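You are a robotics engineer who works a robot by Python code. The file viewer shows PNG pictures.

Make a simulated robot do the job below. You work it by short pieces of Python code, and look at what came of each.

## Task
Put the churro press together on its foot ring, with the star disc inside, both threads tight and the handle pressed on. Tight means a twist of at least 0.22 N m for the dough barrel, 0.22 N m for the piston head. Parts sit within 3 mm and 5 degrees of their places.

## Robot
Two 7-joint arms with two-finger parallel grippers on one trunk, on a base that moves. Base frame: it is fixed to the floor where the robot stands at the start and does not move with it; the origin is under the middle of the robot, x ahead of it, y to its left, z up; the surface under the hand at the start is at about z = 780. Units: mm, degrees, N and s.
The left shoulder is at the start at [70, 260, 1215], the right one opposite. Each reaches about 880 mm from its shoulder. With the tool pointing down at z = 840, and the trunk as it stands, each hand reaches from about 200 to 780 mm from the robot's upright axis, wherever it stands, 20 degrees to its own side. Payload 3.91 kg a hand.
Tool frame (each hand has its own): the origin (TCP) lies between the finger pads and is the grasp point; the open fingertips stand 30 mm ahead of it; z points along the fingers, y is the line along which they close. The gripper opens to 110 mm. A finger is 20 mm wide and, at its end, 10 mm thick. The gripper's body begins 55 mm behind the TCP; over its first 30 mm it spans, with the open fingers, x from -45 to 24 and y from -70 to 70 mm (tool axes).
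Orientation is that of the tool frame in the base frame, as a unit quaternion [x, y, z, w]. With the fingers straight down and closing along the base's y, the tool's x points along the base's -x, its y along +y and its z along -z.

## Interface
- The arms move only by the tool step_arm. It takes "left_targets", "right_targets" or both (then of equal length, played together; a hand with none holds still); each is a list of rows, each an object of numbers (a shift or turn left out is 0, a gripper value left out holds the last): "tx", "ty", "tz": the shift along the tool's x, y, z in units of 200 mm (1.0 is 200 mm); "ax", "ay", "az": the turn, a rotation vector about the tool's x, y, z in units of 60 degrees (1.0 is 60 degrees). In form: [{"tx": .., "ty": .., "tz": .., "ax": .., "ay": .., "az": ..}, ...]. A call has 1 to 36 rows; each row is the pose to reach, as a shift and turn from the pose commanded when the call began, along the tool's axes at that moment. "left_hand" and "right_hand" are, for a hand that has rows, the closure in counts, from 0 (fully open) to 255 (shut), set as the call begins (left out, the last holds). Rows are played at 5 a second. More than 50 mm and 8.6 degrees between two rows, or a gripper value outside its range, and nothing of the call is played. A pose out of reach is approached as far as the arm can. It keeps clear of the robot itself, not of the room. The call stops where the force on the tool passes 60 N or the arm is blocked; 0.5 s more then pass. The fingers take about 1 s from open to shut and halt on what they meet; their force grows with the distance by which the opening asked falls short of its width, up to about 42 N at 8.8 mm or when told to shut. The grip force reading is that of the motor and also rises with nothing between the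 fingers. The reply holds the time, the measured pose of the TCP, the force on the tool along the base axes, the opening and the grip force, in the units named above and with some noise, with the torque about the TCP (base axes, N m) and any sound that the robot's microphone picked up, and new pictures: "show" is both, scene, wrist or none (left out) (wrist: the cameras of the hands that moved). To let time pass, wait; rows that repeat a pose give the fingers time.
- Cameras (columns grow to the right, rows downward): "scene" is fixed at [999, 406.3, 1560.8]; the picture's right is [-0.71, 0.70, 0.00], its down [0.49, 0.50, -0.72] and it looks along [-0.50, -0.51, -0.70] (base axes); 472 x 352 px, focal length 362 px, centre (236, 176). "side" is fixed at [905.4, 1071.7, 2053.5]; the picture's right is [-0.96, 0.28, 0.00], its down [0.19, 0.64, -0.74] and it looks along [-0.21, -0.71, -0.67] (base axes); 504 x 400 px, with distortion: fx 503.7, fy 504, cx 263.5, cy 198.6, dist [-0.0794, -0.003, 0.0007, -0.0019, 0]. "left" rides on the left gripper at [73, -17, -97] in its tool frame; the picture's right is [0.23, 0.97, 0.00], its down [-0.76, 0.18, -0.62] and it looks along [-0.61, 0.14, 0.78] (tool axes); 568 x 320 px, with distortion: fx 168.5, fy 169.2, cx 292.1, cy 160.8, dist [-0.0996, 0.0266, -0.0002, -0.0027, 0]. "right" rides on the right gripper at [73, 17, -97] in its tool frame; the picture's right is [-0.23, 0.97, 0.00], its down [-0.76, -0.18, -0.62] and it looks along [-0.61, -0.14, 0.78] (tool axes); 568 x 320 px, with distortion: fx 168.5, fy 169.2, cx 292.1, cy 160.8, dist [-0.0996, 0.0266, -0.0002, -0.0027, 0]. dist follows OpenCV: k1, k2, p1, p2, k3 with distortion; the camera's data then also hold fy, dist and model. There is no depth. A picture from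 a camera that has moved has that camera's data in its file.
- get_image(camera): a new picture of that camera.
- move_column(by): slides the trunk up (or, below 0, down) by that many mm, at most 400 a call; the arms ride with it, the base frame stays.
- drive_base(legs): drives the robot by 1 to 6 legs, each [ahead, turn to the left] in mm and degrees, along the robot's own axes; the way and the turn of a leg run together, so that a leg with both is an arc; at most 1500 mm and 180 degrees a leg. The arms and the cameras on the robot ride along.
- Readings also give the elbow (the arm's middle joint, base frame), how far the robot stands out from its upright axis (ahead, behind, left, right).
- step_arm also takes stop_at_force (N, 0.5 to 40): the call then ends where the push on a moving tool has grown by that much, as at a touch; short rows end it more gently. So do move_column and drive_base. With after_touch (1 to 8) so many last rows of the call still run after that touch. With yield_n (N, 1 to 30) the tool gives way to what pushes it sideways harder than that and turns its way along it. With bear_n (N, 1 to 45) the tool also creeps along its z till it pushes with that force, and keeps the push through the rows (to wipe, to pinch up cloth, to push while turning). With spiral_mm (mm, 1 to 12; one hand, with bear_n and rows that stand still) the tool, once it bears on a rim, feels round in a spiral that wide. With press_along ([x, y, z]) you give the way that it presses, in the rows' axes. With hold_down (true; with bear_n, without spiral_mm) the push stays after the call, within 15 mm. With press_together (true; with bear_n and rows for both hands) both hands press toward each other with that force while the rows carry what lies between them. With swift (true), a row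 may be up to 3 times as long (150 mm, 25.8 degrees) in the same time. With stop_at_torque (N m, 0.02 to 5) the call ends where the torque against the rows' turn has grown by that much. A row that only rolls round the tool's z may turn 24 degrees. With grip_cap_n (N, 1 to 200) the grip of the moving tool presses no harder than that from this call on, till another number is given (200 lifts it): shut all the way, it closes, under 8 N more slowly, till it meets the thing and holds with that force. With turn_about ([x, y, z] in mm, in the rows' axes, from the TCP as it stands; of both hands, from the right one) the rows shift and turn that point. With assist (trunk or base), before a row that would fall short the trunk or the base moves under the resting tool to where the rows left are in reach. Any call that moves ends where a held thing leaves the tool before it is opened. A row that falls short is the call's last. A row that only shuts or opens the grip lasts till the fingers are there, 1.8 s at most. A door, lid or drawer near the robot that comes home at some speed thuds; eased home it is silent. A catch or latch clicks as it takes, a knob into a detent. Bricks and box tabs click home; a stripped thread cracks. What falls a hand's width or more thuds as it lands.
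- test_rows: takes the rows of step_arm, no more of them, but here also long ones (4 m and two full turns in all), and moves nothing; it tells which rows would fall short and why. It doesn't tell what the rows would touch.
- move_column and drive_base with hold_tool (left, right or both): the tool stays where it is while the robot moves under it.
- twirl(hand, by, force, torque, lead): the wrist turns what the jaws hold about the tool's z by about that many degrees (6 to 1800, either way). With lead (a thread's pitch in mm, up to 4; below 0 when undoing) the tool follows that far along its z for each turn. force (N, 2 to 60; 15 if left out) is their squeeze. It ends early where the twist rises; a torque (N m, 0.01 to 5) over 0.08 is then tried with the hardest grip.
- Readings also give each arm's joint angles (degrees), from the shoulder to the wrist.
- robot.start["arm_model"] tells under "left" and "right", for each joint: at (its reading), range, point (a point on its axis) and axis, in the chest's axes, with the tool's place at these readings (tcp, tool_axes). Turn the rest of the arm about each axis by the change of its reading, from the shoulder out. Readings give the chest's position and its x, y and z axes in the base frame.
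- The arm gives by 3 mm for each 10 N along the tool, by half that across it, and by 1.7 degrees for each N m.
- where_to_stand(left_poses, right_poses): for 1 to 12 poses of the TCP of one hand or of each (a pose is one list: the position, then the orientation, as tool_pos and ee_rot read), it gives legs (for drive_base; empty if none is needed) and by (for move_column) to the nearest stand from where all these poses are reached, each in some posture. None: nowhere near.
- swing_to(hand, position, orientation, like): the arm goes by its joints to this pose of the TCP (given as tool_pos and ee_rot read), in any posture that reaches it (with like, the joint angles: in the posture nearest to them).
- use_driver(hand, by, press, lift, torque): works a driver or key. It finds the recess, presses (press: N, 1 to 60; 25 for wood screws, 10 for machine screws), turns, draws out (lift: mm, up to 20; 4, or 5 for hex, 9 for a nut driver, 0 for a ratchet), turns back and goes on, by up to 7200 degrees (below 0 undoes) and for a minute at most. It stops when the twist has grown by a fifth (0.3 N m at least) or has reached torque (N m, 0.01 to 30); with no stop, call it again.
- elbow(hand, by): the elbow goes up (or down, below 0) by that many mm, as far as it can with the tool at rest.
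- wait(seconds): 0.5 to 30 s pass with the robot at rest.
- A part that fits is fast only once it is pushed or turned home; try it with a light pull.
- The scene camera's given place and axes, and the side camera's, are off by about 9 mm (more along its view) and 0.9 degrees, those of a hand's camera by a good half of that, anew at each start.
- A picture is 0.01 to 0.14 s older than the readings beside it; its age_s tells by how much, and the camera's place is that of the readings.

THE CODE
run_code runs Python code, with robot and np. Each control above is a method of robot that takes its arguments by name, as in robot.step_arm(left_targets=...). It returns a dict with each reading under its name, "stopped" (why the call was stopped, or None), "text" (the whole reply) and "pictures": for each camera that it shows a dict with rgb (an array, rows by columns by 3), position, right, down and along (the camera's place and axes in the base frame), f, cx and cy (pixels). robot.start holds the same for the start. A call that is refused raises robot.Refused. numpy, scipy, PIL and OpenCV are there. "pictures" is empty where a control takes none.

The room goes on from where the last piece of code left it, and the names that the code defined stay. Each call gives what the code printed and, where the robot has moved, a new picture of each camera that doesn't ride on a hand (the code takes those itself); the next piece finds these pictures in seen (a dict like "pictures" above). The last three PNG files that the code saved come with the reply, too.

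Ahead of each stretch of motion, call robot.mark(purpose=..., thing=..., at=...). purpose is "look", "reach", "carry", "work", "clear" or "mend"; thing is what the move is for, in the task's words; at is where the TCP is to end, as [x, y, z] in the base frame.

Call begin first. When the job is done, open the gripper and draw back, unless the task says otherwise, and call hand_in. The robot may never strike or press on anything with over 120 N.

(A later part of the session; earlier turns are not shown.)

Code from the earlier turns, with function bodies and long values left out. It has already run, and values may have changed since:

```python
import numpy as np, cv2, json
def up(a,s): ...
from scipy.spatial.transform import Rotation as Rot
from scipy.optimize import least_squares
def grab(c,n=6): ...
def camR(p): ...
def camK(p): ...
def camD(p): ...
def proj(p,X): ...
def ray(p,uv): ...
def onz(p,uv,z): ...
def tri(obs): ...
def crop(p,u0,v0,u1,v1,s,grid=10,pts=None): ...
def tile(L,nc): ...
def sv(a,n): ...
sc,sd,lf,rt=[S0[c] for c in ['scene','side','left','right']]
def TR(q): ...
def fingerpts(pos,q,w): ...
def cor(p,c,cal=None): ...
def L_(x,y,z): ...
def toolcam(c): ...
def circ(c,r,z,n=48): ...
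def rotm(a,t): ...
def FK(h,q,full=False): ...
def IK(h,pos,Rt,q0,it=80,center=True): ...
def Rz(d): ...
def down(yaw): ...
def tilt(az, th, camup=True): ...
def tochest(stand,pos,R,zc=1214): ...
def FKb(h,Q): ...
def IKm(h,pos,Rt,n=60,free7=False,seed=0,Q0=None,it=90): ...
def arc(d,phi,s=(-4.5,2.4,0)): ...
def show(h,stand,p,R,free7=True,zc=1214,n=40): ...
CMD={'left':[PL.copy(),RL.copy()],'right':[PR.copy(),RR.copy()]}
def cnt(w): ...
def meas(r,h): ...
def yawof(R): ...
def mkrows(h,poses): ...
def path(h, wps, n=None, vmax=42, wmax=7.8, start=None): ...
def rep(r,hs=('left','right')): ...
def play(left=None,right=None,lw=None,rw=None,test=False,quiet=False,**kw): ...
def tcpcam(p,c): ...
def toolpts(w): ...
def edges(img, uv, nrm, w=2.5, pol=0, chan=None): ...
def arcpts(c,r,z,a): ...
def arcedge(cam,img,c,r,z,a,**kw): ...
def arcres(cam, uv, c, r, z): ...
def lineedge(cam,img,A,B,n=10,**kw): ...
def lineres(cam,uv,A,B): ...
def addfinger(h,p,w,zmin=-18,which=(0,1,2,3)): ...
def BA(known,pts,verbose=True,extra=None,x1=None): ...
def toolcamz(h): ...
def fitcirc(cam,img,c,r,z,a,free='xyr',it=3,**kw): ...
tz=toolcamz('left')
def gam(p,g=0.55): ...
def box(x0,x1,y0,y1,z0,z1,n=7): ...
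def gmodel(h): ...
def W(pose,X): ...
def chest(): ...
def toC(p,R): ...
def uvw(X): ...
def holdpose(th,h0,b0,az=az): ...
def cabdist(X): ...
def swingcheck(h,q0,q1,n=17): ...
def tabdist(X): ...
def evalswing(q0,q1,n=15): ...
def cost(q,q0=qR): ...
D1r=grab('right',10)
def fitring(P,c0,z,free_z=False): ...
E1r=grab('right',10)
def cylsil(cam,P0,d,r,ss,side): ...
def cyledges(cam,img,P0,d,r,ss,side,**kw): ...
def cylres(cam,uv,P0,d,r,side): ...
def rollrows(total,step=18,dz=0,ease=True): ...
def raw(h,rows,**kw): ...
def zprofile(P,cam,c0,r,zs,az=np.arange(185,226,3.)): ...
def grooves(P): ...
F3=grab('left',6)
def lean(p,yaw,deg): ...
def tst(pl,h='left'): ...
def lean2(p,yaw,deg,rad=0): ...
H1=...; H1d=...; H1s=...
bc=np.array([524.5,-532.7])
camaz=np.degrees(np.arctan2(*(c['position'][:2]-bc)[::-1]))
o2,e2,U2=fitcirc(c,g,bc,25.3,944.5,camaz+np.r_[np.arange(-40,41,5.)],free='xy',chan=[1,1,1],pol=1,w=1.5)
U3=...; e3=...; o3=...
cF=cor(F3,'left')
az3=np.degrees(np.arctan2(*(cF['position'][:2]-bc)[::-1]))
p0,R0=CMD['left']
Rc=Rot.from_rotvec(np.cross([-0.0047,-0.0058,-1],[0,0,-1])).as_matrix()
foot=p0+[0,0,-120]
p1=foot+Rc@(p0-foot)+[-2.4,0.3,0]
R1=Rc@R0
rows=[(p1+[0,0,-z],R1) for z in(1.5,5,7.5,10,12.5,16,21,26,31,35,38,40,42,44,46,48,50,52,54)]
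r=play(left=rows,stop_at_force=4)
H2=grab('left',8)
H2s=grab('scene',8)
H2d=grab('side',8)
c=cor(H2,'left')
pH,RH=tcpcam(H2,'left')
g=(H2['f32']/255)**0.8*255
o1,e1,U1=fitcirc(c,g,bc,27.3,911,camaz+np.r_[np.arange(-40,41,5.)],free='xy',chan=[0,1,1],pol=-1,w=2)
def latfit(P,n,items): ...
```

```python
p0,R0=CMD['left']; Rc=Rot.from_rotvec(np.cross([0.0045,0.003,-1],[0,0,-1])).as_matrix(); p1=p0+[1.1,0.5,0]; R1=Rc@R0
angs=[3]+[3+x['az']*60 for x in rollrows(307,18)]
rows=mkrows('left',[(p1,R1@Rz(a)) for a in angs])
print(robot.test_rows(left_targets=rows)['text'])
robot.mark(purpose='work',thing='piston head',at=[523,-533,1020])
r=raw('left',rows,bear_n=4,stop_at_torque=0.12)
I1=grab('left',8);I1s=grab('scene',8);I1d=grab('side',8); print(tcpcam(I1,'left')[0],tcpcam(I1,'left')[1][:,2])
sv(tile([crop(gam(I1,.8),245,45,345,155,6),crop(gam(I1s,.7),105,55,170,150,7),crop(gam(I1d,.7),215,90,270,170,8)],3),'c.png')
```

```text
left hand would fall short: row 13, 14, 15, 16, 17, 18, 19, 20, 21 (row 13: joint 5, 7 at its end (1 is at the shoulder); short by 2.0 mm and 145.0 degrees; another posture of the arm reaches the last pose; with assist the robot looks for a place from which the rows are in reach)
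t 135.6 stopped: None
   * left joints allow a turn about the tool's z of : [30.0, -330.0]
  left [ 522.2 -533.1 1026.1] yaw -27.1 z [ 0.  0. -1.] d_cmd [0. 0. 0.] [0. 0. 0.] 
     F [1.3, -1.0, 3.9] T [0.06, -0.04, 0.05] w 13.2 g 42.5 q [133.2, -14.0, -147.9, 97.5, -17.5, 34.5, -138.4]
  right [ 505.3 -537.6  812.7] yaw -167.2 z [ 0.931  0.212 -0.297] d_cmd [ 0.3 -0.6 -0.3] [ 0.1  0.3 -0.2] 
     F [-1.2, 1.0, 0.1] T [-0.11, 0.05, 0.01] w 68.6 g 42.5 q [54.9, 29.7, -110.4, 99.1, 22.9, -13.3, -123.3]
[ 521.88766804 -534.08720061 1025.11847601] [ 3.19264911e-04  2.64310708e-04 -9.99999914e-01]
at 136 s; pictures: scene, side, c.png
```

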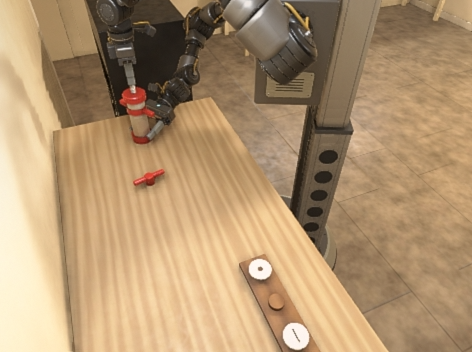

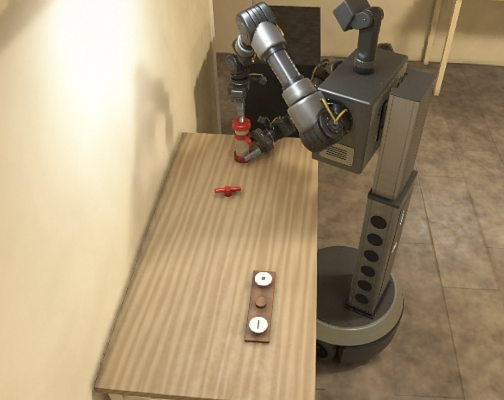

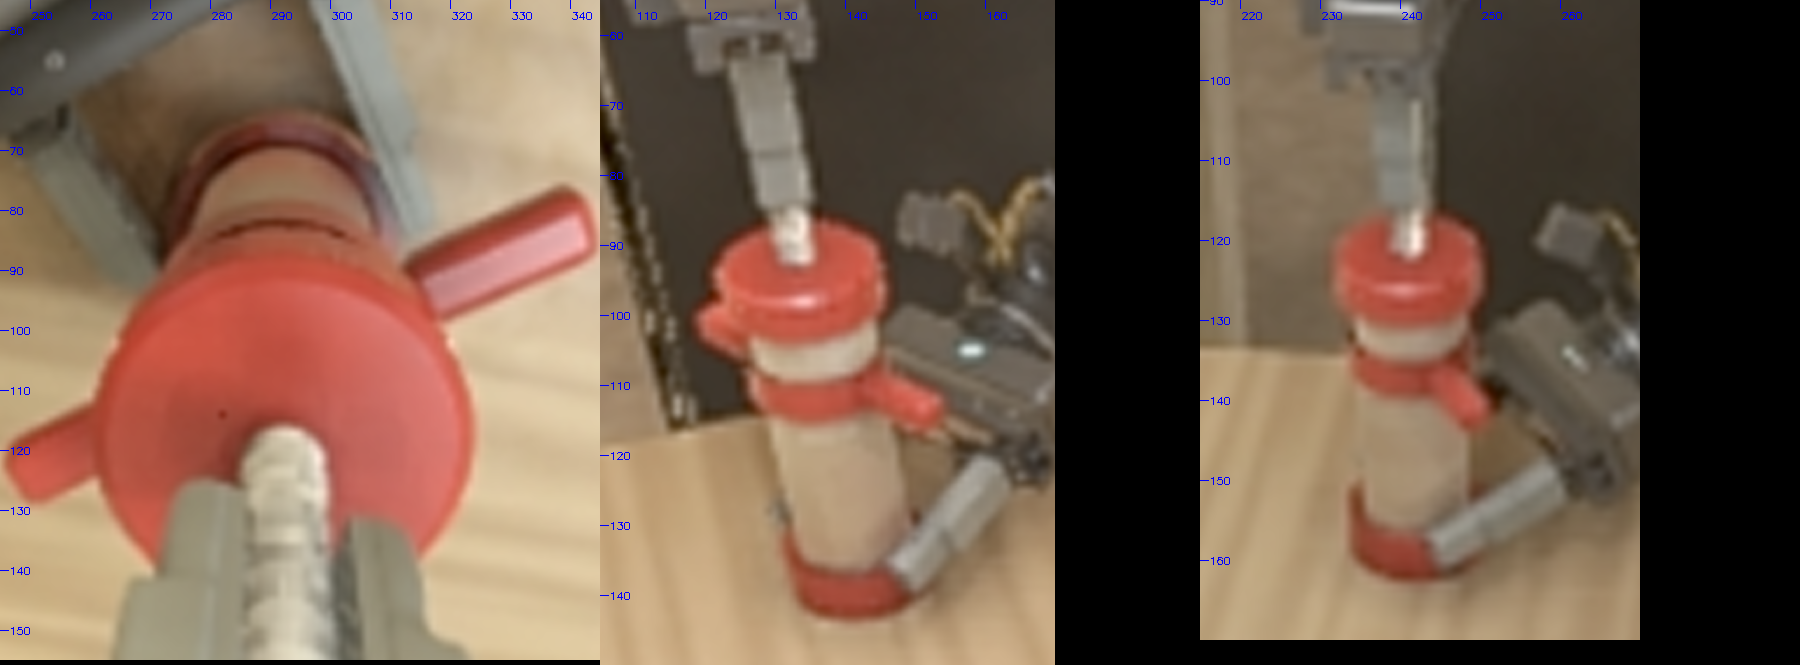

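```python
r=robot.twirl(hand='left',by=760,force=40,torque=0.35,lead=3.1)
CMD['left']=list(meas(r,'left')); rep(r)
I2=grab('left',8);I2s=grab('scene',8);I2d=grab('side',8);I2r=grab('right',6); print(tcpcam(I2,'left')[0],tcpcam(I2,'left')[1][:,2])
sv(tile([crop(gam(I2,.8),245,45,345,155,6),crop(gam(I2s,.7),105,55,170,150,7),crop(gam(I2d,.7),215,90,270,170,8)],3),'c.png')
g=(I2['f32']/255)**0.8*255
print(fitcirc(tz,g,(0,0),34.3,-68.5,np.r_[np.arange(65,110,4.),np.arange(255,295,4.)],free='xyz',chan=[1,-1,0],pol=-1,w=2.5)[:2]); grooves(I2r)
```

```text
t 192.2 stopped: None
   * left_mean force : [0.12, 0.17, 0.02]
   * right_mean force : [0.05, 0.15, -0.01]
   * fingers rolled : 760.0
   * strokes : 6
  left [ 522.9 -535.4 1019.1] yaw 113.0 z [-0.     0.007 -1.   ] d_cmd [0. 0. 0.] [0. 0. 0.] 
     F [0.6, -0.2, 0.8] T [-0.01, 0.0, 0.01] w 22.3 g 0.1 q [105.1, 1.6, -98.8, 88.4, -82.3, 15.5, -23.7]
  right [ 505.7 -537.6  812.6] yaw -167.0 z [ 0.93   0.216 -0.296] d_cmd [ 0.7 -0.6 -0.4] [0.2 0.3 0. ] 
     F [-0.3, 0.3, -0.3] T [-0.07, 0.05, -0.01] w 68.6 g 41.4 q [55.0, 29.7, -110.4, 99.2, 22.8, -13.3, -123.2]
[ 524.28790723 -534.84933584 1020.83868492] [ 0.00176655  0.0052071  -0.99998488]
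({'x': 0.14, 'y': 0.75, 'r': 34.3, 'z': -68.9}, 0.09)
[802.8 806.6 814.4 817.9 822.2 826.8] [3.5 6.3 1.7 1.4 0.9 0.6]
at 192 s; pictures: scene, side, c.png
```

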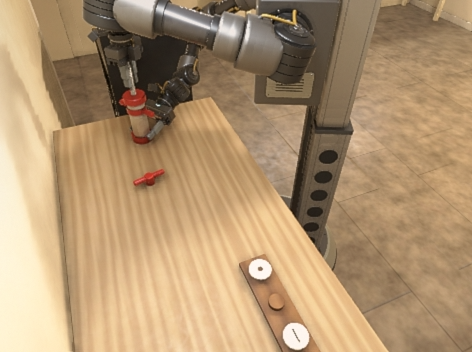

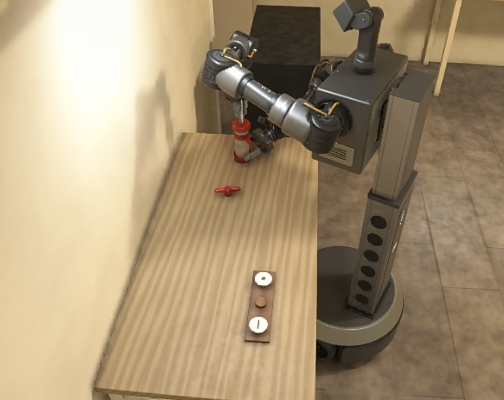

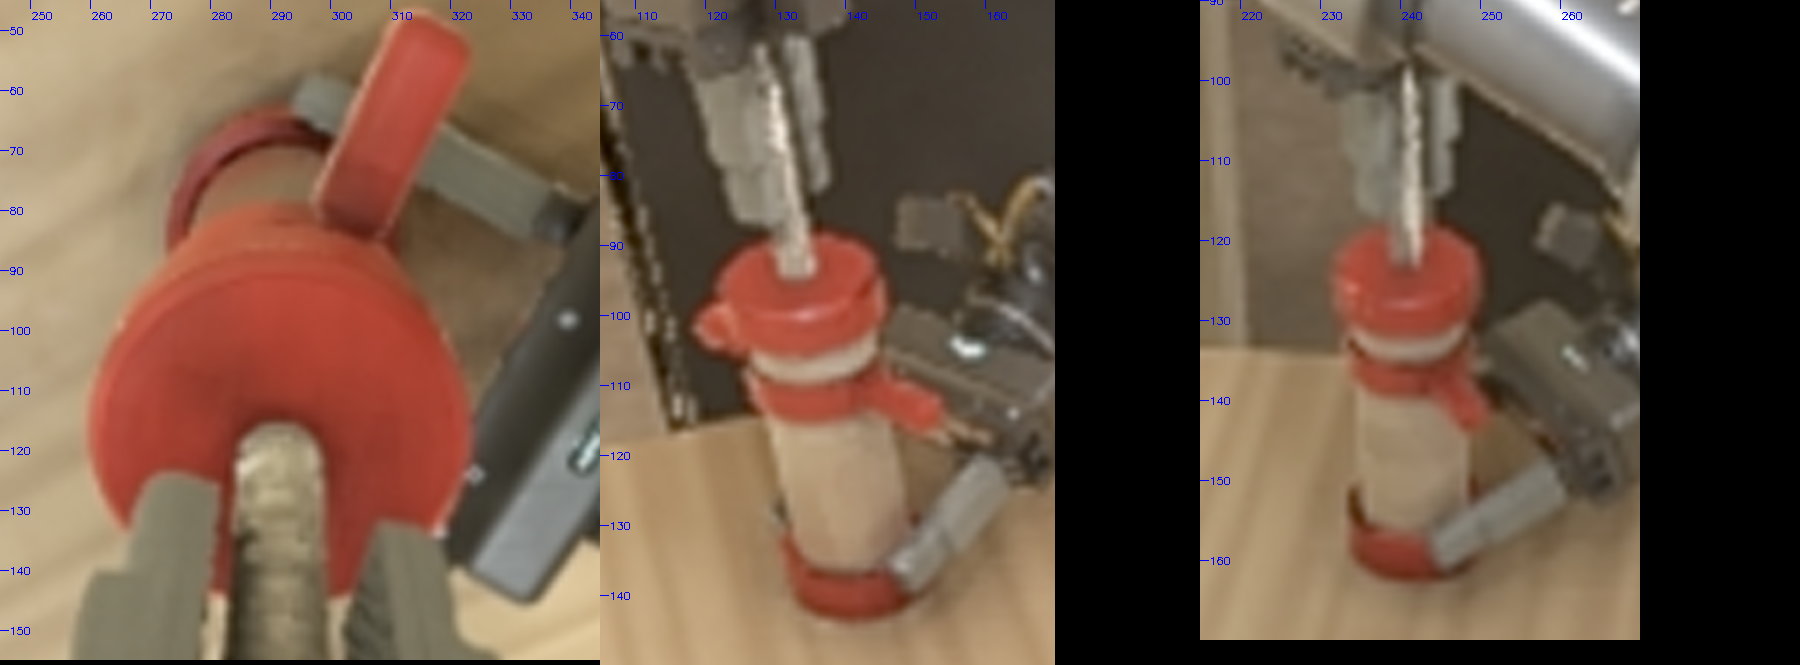

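```python
r=robot.twirl(hand='left',by=400,force=40,torque=0.35,lead=3.1)
CMD['left']=list(meas(r,'left')); rep(r)
I3=grab('left',8);I3s=grab('scene',8);I3d=grab('side',8);I3r=grab('right',6); print(tcpcam(I3,'left')[0],tcpcam(I3,'left')[1][:,2])
sv(tile([crop(gam(I3,.8),235,45,355,165,6),crop(gam(I3s,.7),105,55,170,150,7),crop(gam(I3d,.7),215,90,270,170,8)],3)[:,:1900],'c.png')
g=(I3['f32']/255)**0.8*255
print(fitcirc(tz,g,(0,0),34.3,-68.5,np.r_[np.arange(65,110,4.),np.arange(255,295,4.)],free='xyz',chan=[1,-1,0],pol=-1,w=2.5)[:2]); grooves(I3r)
```

```text
t 202.8 stopped: the twist at the wrist rose to the torque asked for
   * left_mean force : [-0.03, 0.23, 0.0]
   * right_mean force : [-0.19, -0.34, 0.27]
   * fingers rolled : 1.0
   * strokes : 2
  left [ 522.9 -535.8 1019.3] yaw 104.2 z [-0.     0.013 -1.   ] d_cmd [0. 0. 0.] [0. 0. 0.] 
     F [-1.1, 0.3, -0.2] T [0.01, -0.03, -0.01] w 22.3 g 0.0 q [105.5, 1.3, -99.6, 88.0, -81.9, 16.3, -32.5]
  right [ 505.7 -538.   812.7] yaw -167.0 z [ 0.93   0.215 -0.299] d_cmd [ 0.7 -1.  -0.3] [ 0.1  0.4 -0. ] 
     F [0.2, -0.5, -1.0] T [-0.1, 0.1, 0.0] w 68.6 g 41.6 q [55.1, 29.7, -110.4, 99.2, 22.7, -13.4, -123.1]
[ 523.20269804 -535.75564238 1020.02826714] [ 0.00231913  0.01202753 -0.99992498]
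({'x': 0.27, 'y': 0.39, 'r': 34.3, 'z': -69.33}, 0.1)
[802.4 806.5 814.3 817.8 822.1 825.5] [3.1 7.1 1.7 1.4 0.8 0.5]
at 203 s; pictures: scene, side, c.png
```

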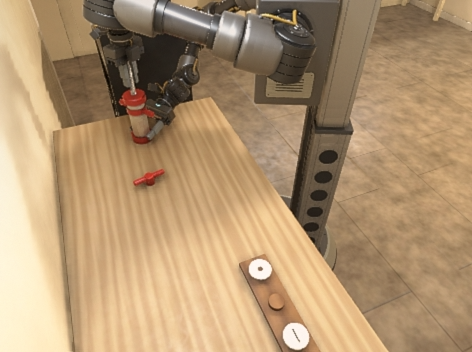

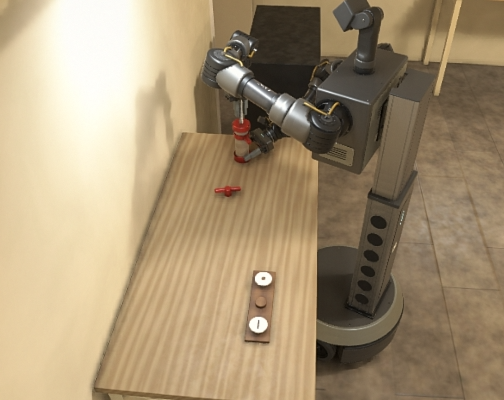

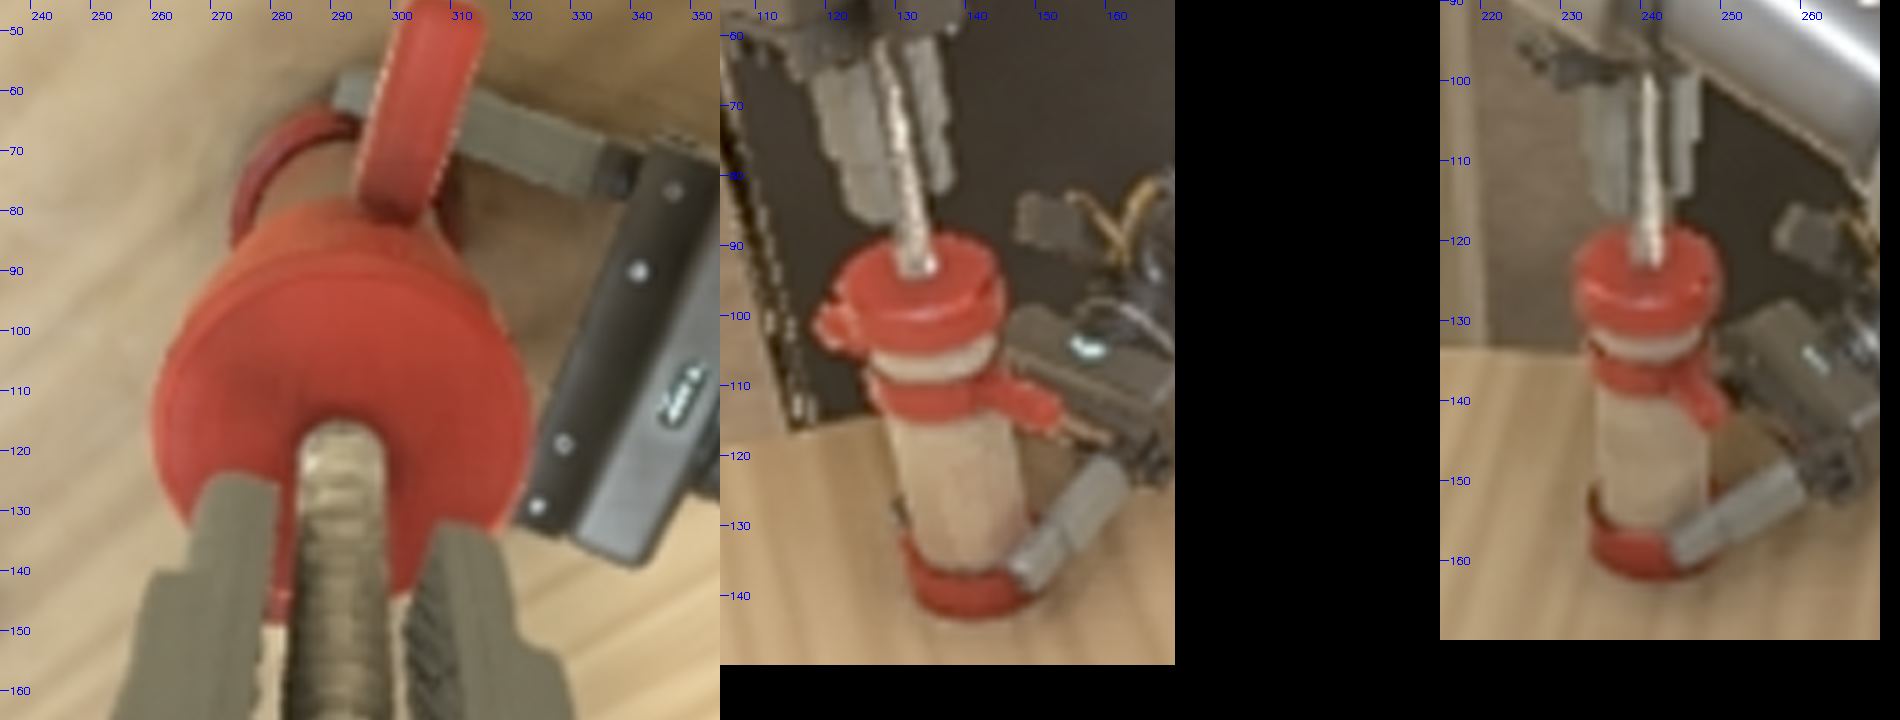

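```python
p0,R0=CMD['left']; Rc=Rot.from_rotvec(np.cross([0.001,0.0125,-1],[0,0,-1])).as_matrix()
piv=p0+R0@[0,0,69]; p1=piv+Rc@(p0-piv)+[0,0.2,0]; R1=Rc@R0
r=play(left=[(p1,R1)]*4,lw=0,grip_cap_n=200)
r=raw('left',[dict(az=a/60) for a in np.arange(0.75,12.1,0.75)],stop_at_torque=0.30)
```

```text
t 203.7 stopped: None
   * left_mean force : [0.71, -0.23, -0.24]
   * right_mean force : [-0.39, -0.88, 0.45]
   * left joints allow a turn about the tool's z of : [150.0, -200.0]
  left [ 521.9 -533.3 1019. ] yaw 104.2 z [ 0.003  0.    -1.   ] d_cmd [-1.1  1.4 -0.3] [ 0.  -0.2  0. ] 
     F [0.8, -0.3, -0.2] T [0.04, -0.03, 0.07] w 13.2 g 42.0 q [106.4, 1.6, -100.8, 89.5, -79.9, 16.3, -31.2]
t 204.9 stopped: stopped in row 4 (left hand): the torque grew by the amount asked; the commanded pose is now the measured one
   * left joints allow a turn about the tool's z of : [150.0, -200.0]
   * stopped in row 4 (left hand) : the torque grew by the amount asked; the commanded pose is now the measured one
  left [ 522.4 -533.8 1018.9] yaw 102.9 z [ 0. -0. -1.] d_cmd [0. 0. 0.] [0. 0. 0.] 
     F [0.9, 1.1, 0.0] T [-0.04, 0.06, -0.01] w 13.2 g 41.9 q [108.8, 1.2, -105.0, 90.2, -75.4, 18.8, -31.4]
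  right [ 504.3 -538.2  812.8] yaw -167.6 z [ 0.932  0.205 -0.298] d_cmd [-0.7 -1.2 -0.2] [ 0.1  0.4 -0.6] 
     F [-0.2, -0.2, 0.2] T [-0.02, -0.02, 0.03] w 68.6 g 41.8 q [54.7, 29.6, -110.3, 99.2, 23.1, -13.8, -123.3]
at 205 s; pictures: scene, side
```

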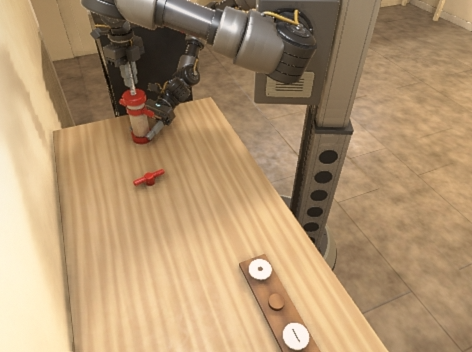

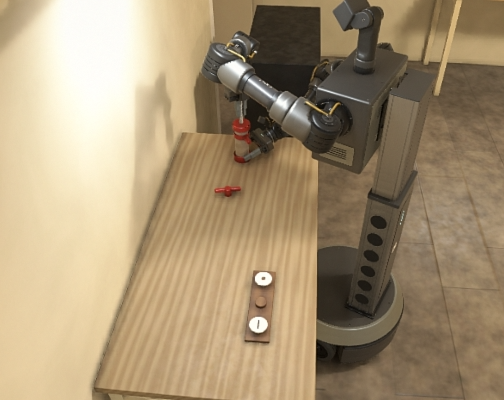

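```python
J0=grab('left',10); J0p=tcpcam(J0,'left'); print(J0p[0])
g=(J0['f32']/255)**0.8*255
print(fitcirc(tz,g,(0,0),34.3,-68.5,np.r_[np.arange(65,110,4.),np.arange(255,295,4.)],free='xyz',chan=[1,-1,0],pol=-1,w=2.5)[:2])
hc=np.array([633.2,-333.3,810.5])
p0,R0=CMD['left']; rodxy=(p0[:2]+J0p[0][:2])/2
ex=-R0[:,0]
pl=[(p0,R0),(p0+[0,0,1],R0)]+path('left',[(p0+ex*22+[0,0,14],R0),(p0+ex*70+[12,0,16],down(110)),([605,-365,960],down(150)),([hc[0],hc[1],868],down(170))],vmax=38,start=(p0+[0,0,1],R0))
print(len(pl),tst(pl))
robot.mark(purpose='reach',thing='handle',at=[633,-333,816])
r=play(left=pl,lw=52)
J1=grab('left',10); p,R=tcpcam(J1,'left'); print(p,R[:,2]); c=cor(J1,'left')
sv(crop(gam(J1,.8),245,55,345,175,10,pts=proj(c,np.vstack([circ(hc,13,810.5,24),circ(hc,13,780,24)]))),'c.png')
```

```text
[ 522.38474008 -534.16752211 1020.30044816]
({'x': 0.53, 'y': 0.23, 'r': 34.3, 'z': -69.0}, 0.09)
13 every row is in reach
t 208.4 stopped: None
   * left joints allow a turn about the tool's z of : [200.0, -140.0]
  left [ 631.6 -331.5  868.7] yaw 170.4 z [ 0.002 -0.    -1.   ] d_cmd [-1.6  1.8  0.7] [-0.  -0.1  0.4] 
     F [0.0, 0.1, 0.5] T [0.0, 0.02, 0.01] w 52.3 g 0.0 q [94.7, 33.4, -116.6, 118.8, -66.9, -7.8, 29.9]
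[ 632.74364265 -331.16354381  870.1417225 ] [ 6.95877339e-04  1.43832120e-03 -9.99998723e-01]
at 208 s; pictures: scene, side, c.png
```

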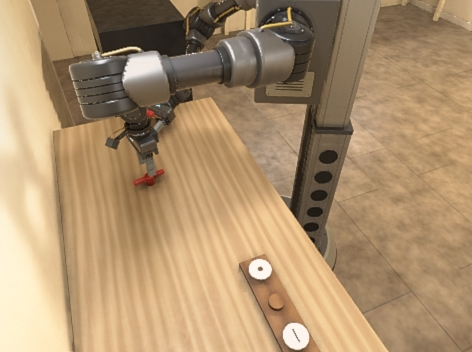

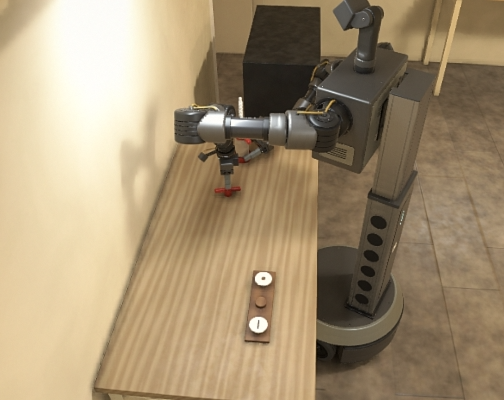

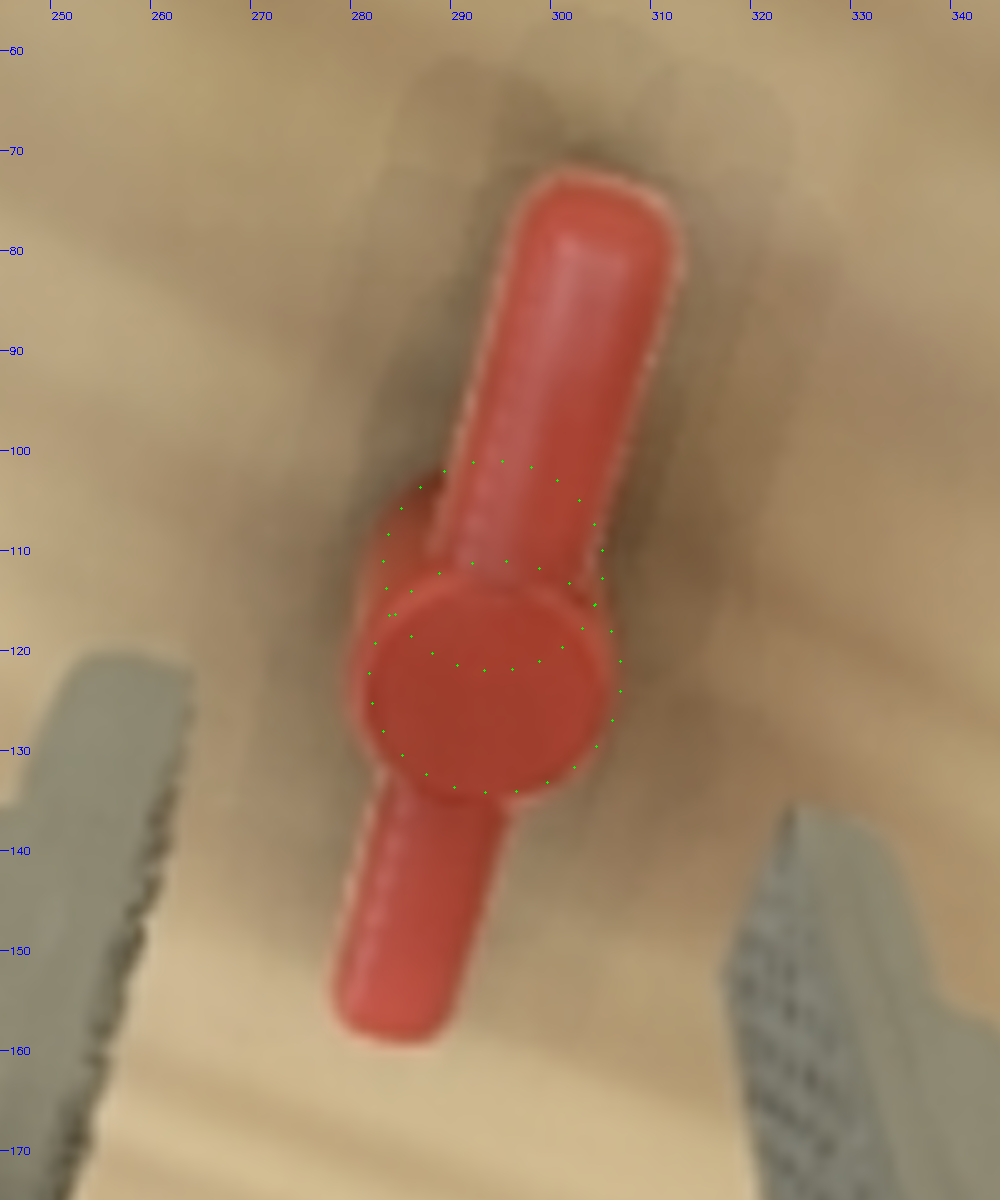

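```python
g=(J1['f32']/255)**0.8*255
for z in(809,811,813): print(fitcirc(c,g,(632.7,-332),12.3,z,np.arange(0,360,8.),chan=[1,1,1],pol=1,w=1.5)[:2])
print(tri([(c,(293.5,123.6)),(cor(E1r,'right'),(179.3,88.3)),(cor(sc,'scene'),(148.5,175.2)),(cor(lf,'left'),(107.7,127.3))]))
E=onz(c,[(305,73.5),(283.8,159)],803); print(E,E.mean(0),np.degrees(np.arctan2(*(E[0]-E[1])[1::-1])))
o=fitcirc(c,g,(632.7,-332),12.3,811,np.arange(0,360,8.),chan=[1,1,1],pol=1,w=1.5)[0]
p0,R0=CMD['left']; tg=p0+np.array([o['x'],o['y'],816.5])-p; print(tg)
r=play(left=path('left',[(tg+[0,0,22],R0),(tg,R0)],vmax=20),lw=42)
J2=grab('left',10); p,R=tcpcam(J2,'left'); print(p,R[:,2])
g=(J2['f32']/255)**0.8*255
for z in(-3.5,-5.5,-7.5): print(fitcirc(tz,g,(0,0),12.3,z,np.arange(0,360,8.),chan=[1,1,1],pol=1,w=2)[:2])
sv(crop(gam(J2,.8),245,70,345,200,9,pts=proj(tz,np.vstack([circ((0,0),13.3,-5.5,24),circ((0,0),13.3,-36.5,24)]))),'c.png')
```

```text
({'x': 630.0, 'y': -332.31, 'r': 12.49, 'z': 809.0}, 0.48)
({'x': 630.97, 'y': -332.22, 'r': 12.33, 'z': 811.0}, 0.49)
({'x': 631.95, 'y': -332.15, 'r': 12.18, 'z': 813.0}, 0.49)
(array([ 632.77819087, -333.64373253,  807.96324113]), [array([ 1.3, -1.1]), array([-1.5, -0.5]), array([-0.1,  0.1]), array([ 0.2, -0.6])])
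[[ 680.15407581 -339.21315533  803.        ]
 [ 580.17740087 -324.31851303  803.        ]] [ 630.16573834 -331.76583418  803.        ] -8.473667127787543
[ 631.42635735 -334.35645619  814.3582775 ]
t 209.6 stopped: None
   * left joints allow a turn about the tool's z of : [200.0, -150.0]
  left [ 627.8 -335.2  816.1] yaw 170.4 z [ 0.002 -0.    -1.   ] d_cmd [-3.6 -0.8  1.7] [-0.  -0.1  0.4] 
     F [-0.5, -0.4, 0.1] T [0.0, 0.0, 0.01] w 42.3 g 0.1 q [88.4, 31.3, -119.1, 112.9, -62.6, -12.6, 25.9]
[ 630.47064979 -335.15129074  817.45822399] [ 0.00305953  0.00316187 -0.99999032]
({'x': 2.32, 'y': 3.17, 'r': 12.04, 'z': -3.5}, 0.83)
({'x': 0.99, 'y': 2.98, 'r': 12.28, 'z': -5.5}, 0.93)
({'x': -0.3, 'y': 2.71, 'r': 12.45, 'z': -7.5}, 1.01)
at 210 s; pictures: scene, side, c.png
```

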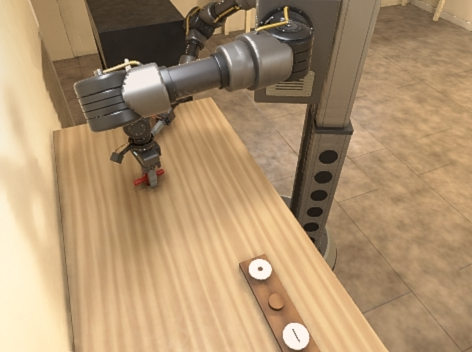

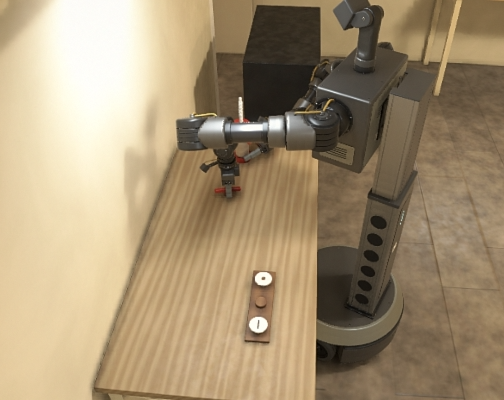

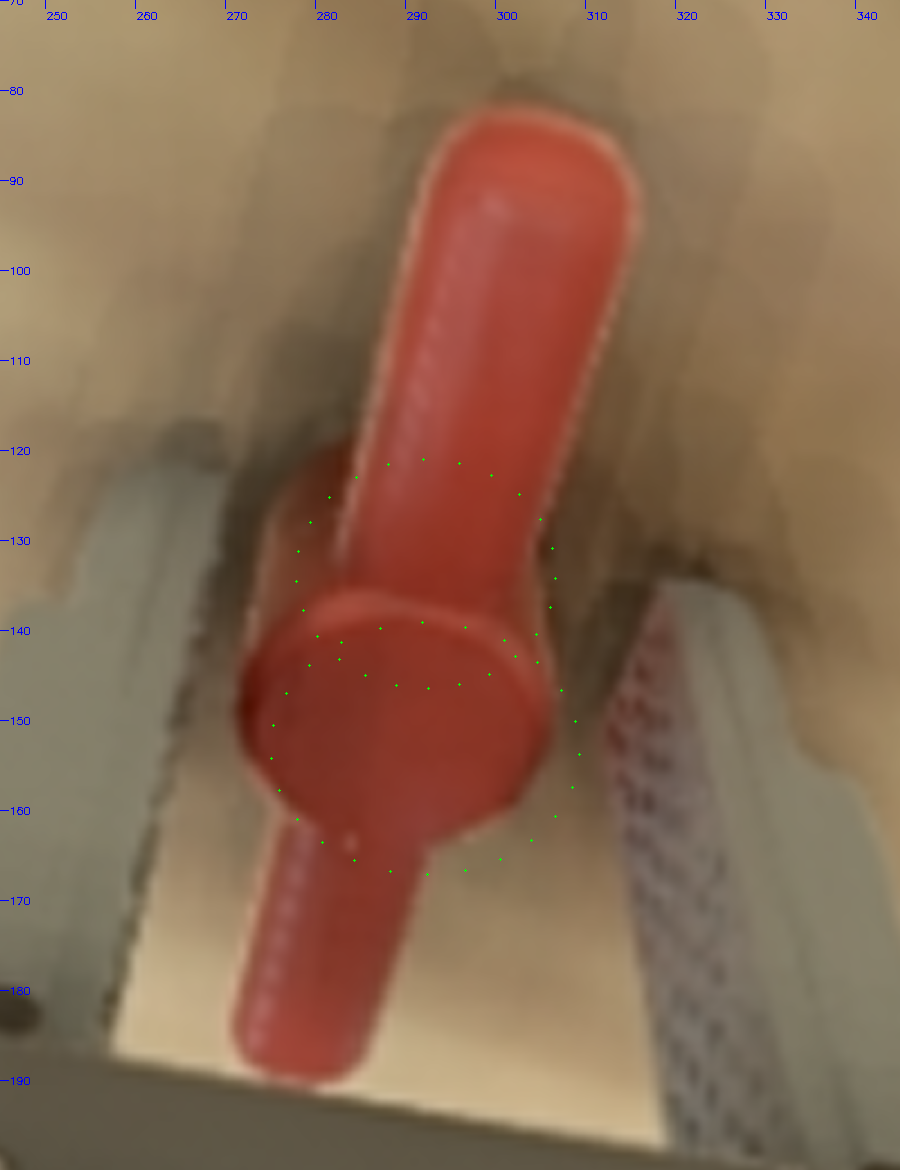

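```python
p0,R0=CMD['left']; tg=p0+R0@np.array([1.4,-2.6,0])
r=play(left=[(tg,R0)]*5,lw=0,grip_cap_n=200)
J3=grab('left',12); p,R=tcpcam(J3,'left'); print(p,R[:,2])
sv(crop(gam(J3,.7),250,70,335,200,10,pts=proj(tz,np.vstack([circ((0,0),13.5,-7,24),circ((0,0),13.5,-36.5,24)]))),'c.png')
sv(tile([crop(gam(I3r,.8),140,55,220,125,11),crop(gam(D1r,.8),175,60,230,110,15)],2),'a.png')
```

```text
t 210.7 stopped: None
   * left_mean force : [-0.04, 0.2, 0.09]
   * right_mean force : [-0.26, -0.25, 0.09]
   * left joints allow a turn about the tool's z of : [200.0, -150.0]
  left [ 631.6 -332.9  817.1] yaw 170.4 z [ 0.002 -0.    -1.   ] d_cmd [-1.7 -0.9  2.7] [-0.  -0.1  0.4] 
     F [0.2, 0.2, 0.7] T [0.01, 0.02, 0.01] w 27.1 g 42.2 q [88.5, 31.8, -119.1, 113.1, -62.6, -12.5, 25.5]
[ 633.04959772 -332.56076948  818.54738941] [ 0.00189991  0.00259521 -0.99999483]
at 211 s; pictures: scene, side, c.png, a.png
```

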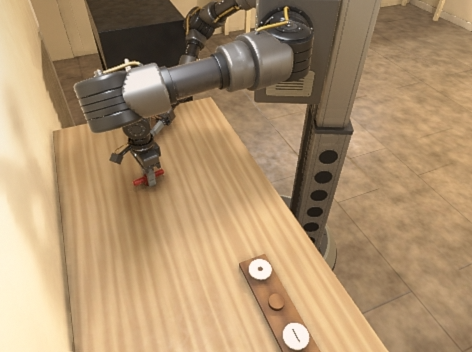

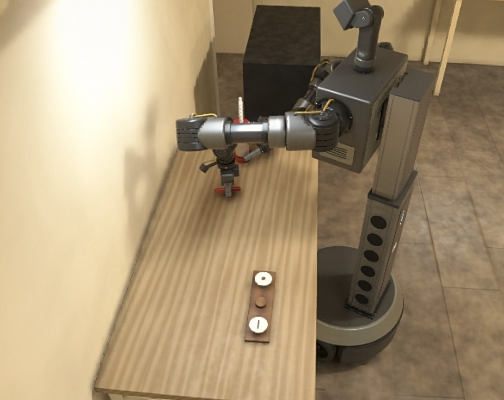

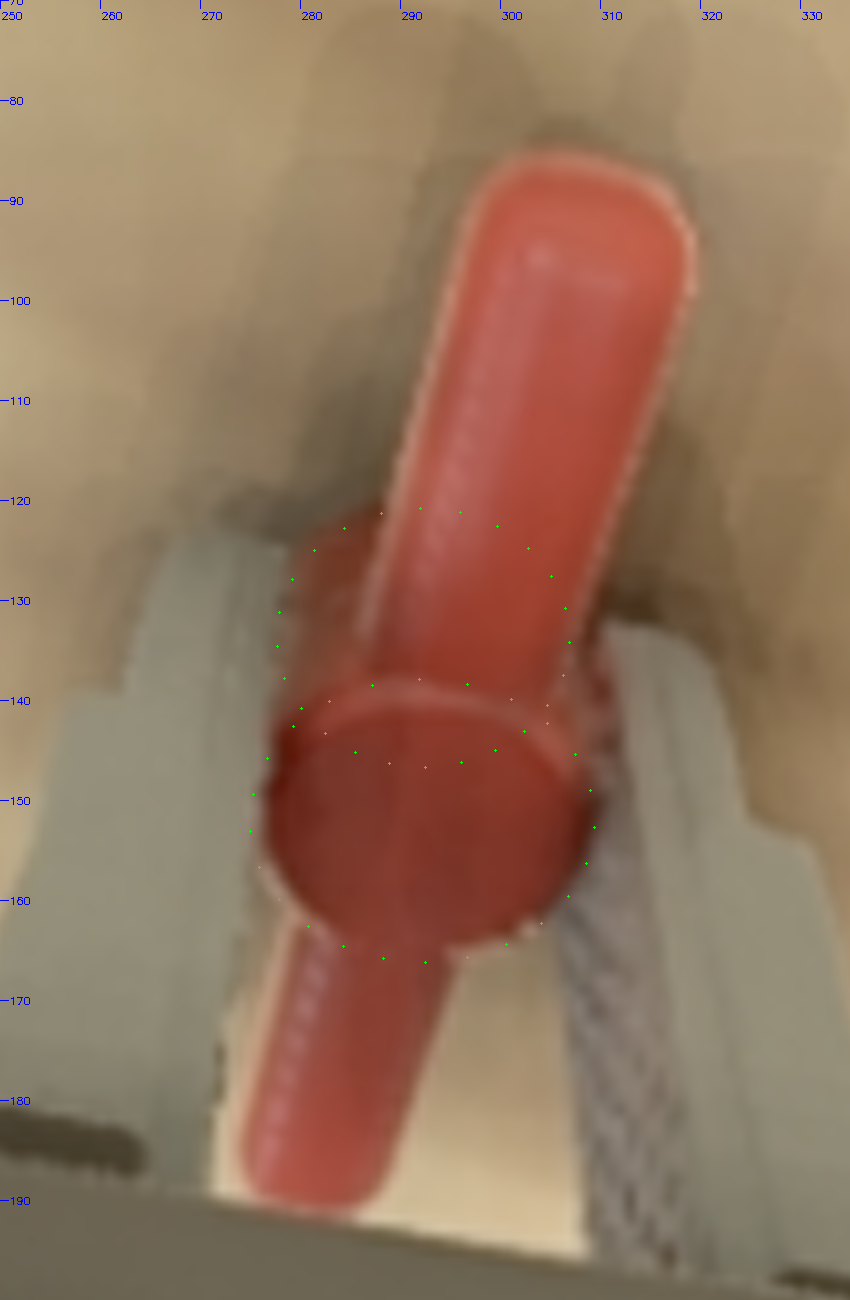

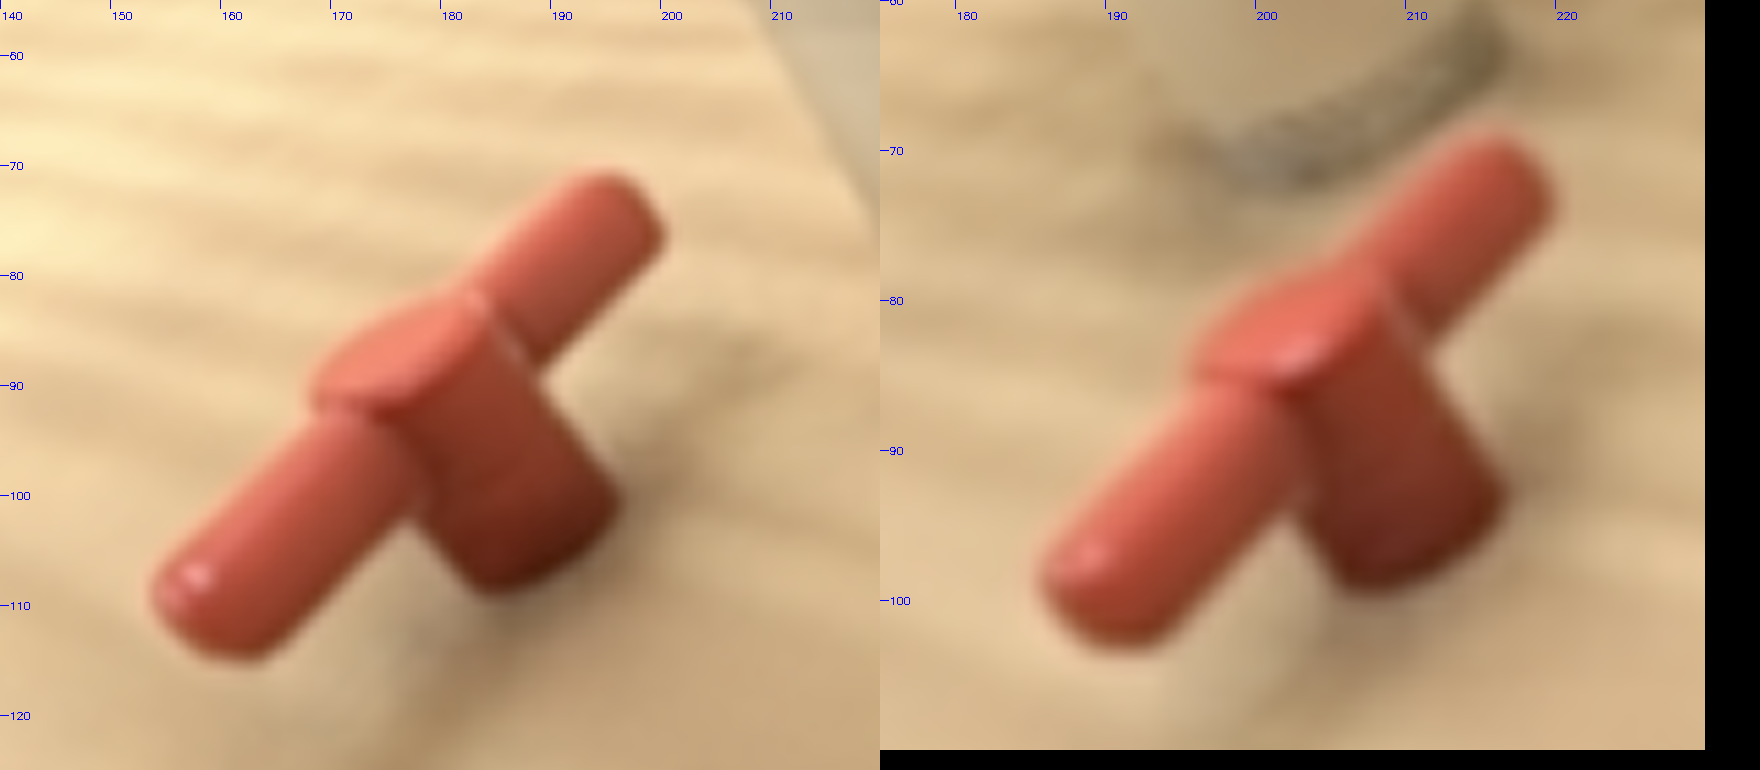

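```python
p0,R0=CMD['left']; off=p0-(p+meas(r,'left')[0])/2; print(off)
hov=np.array([522.4,-534.0,1113.5])+np.r_[off[:2]*0.5,off[2]]
pl=path('left',[(p0+[-3,-5,55],R0),([595,-400,1050],down(168)),([555,-475,1122],down(165)),(hov+[0,0,9],down(165)),(hov,down(165))],vmax=38)
print(len(pl),tst(pl))
robot.mark(purpose='carry',thing='handle',at=[522,-534,1105])
r=play(left=pl)
K1=grab('left',12);K1s=grab('scene',12);K1d=grab('side',12); p,R=tcpcam(K1,'left'); print(p,R[:,2])
sv(crop(gam(K1,.8),245,40,345,170,9),'a.png')
sv(tile([crop(gam(K1s,.7),95,15,165,115,9),crop(gam(K1d,.7),210,65,270,140,12)],2),'c.png')
```

```text
[ 0.9317746   0.69132127 -3.46541721]
14 every row is in reach
t 214.0 stopped: None
   * left joints allow a turn about the tool's z of : [220.0, -140.0]
  left [ 524.8 -533.8 1111.3] yaw 165.3 z [ 0.002  0.002 -1.   ] d_cmd [ 1.9 -0.1  1.3] [ 0.1 -0.1  0.3] 
     F [-0.2, 0.4, -0.1] T [0.0, 0.0, 0.02] w 27.1 g 41.9 q [123.7, 0.3, -110.9, 89.2, -69.9, 34.1, 30.7]
[ 524.52304772 -533.04829746 1112.27458667] [ 4.22438071e-04  2.56511480e-03 -9.99996621e-01]
at 214 s; pictures: scene, side, a.png, c.png
```

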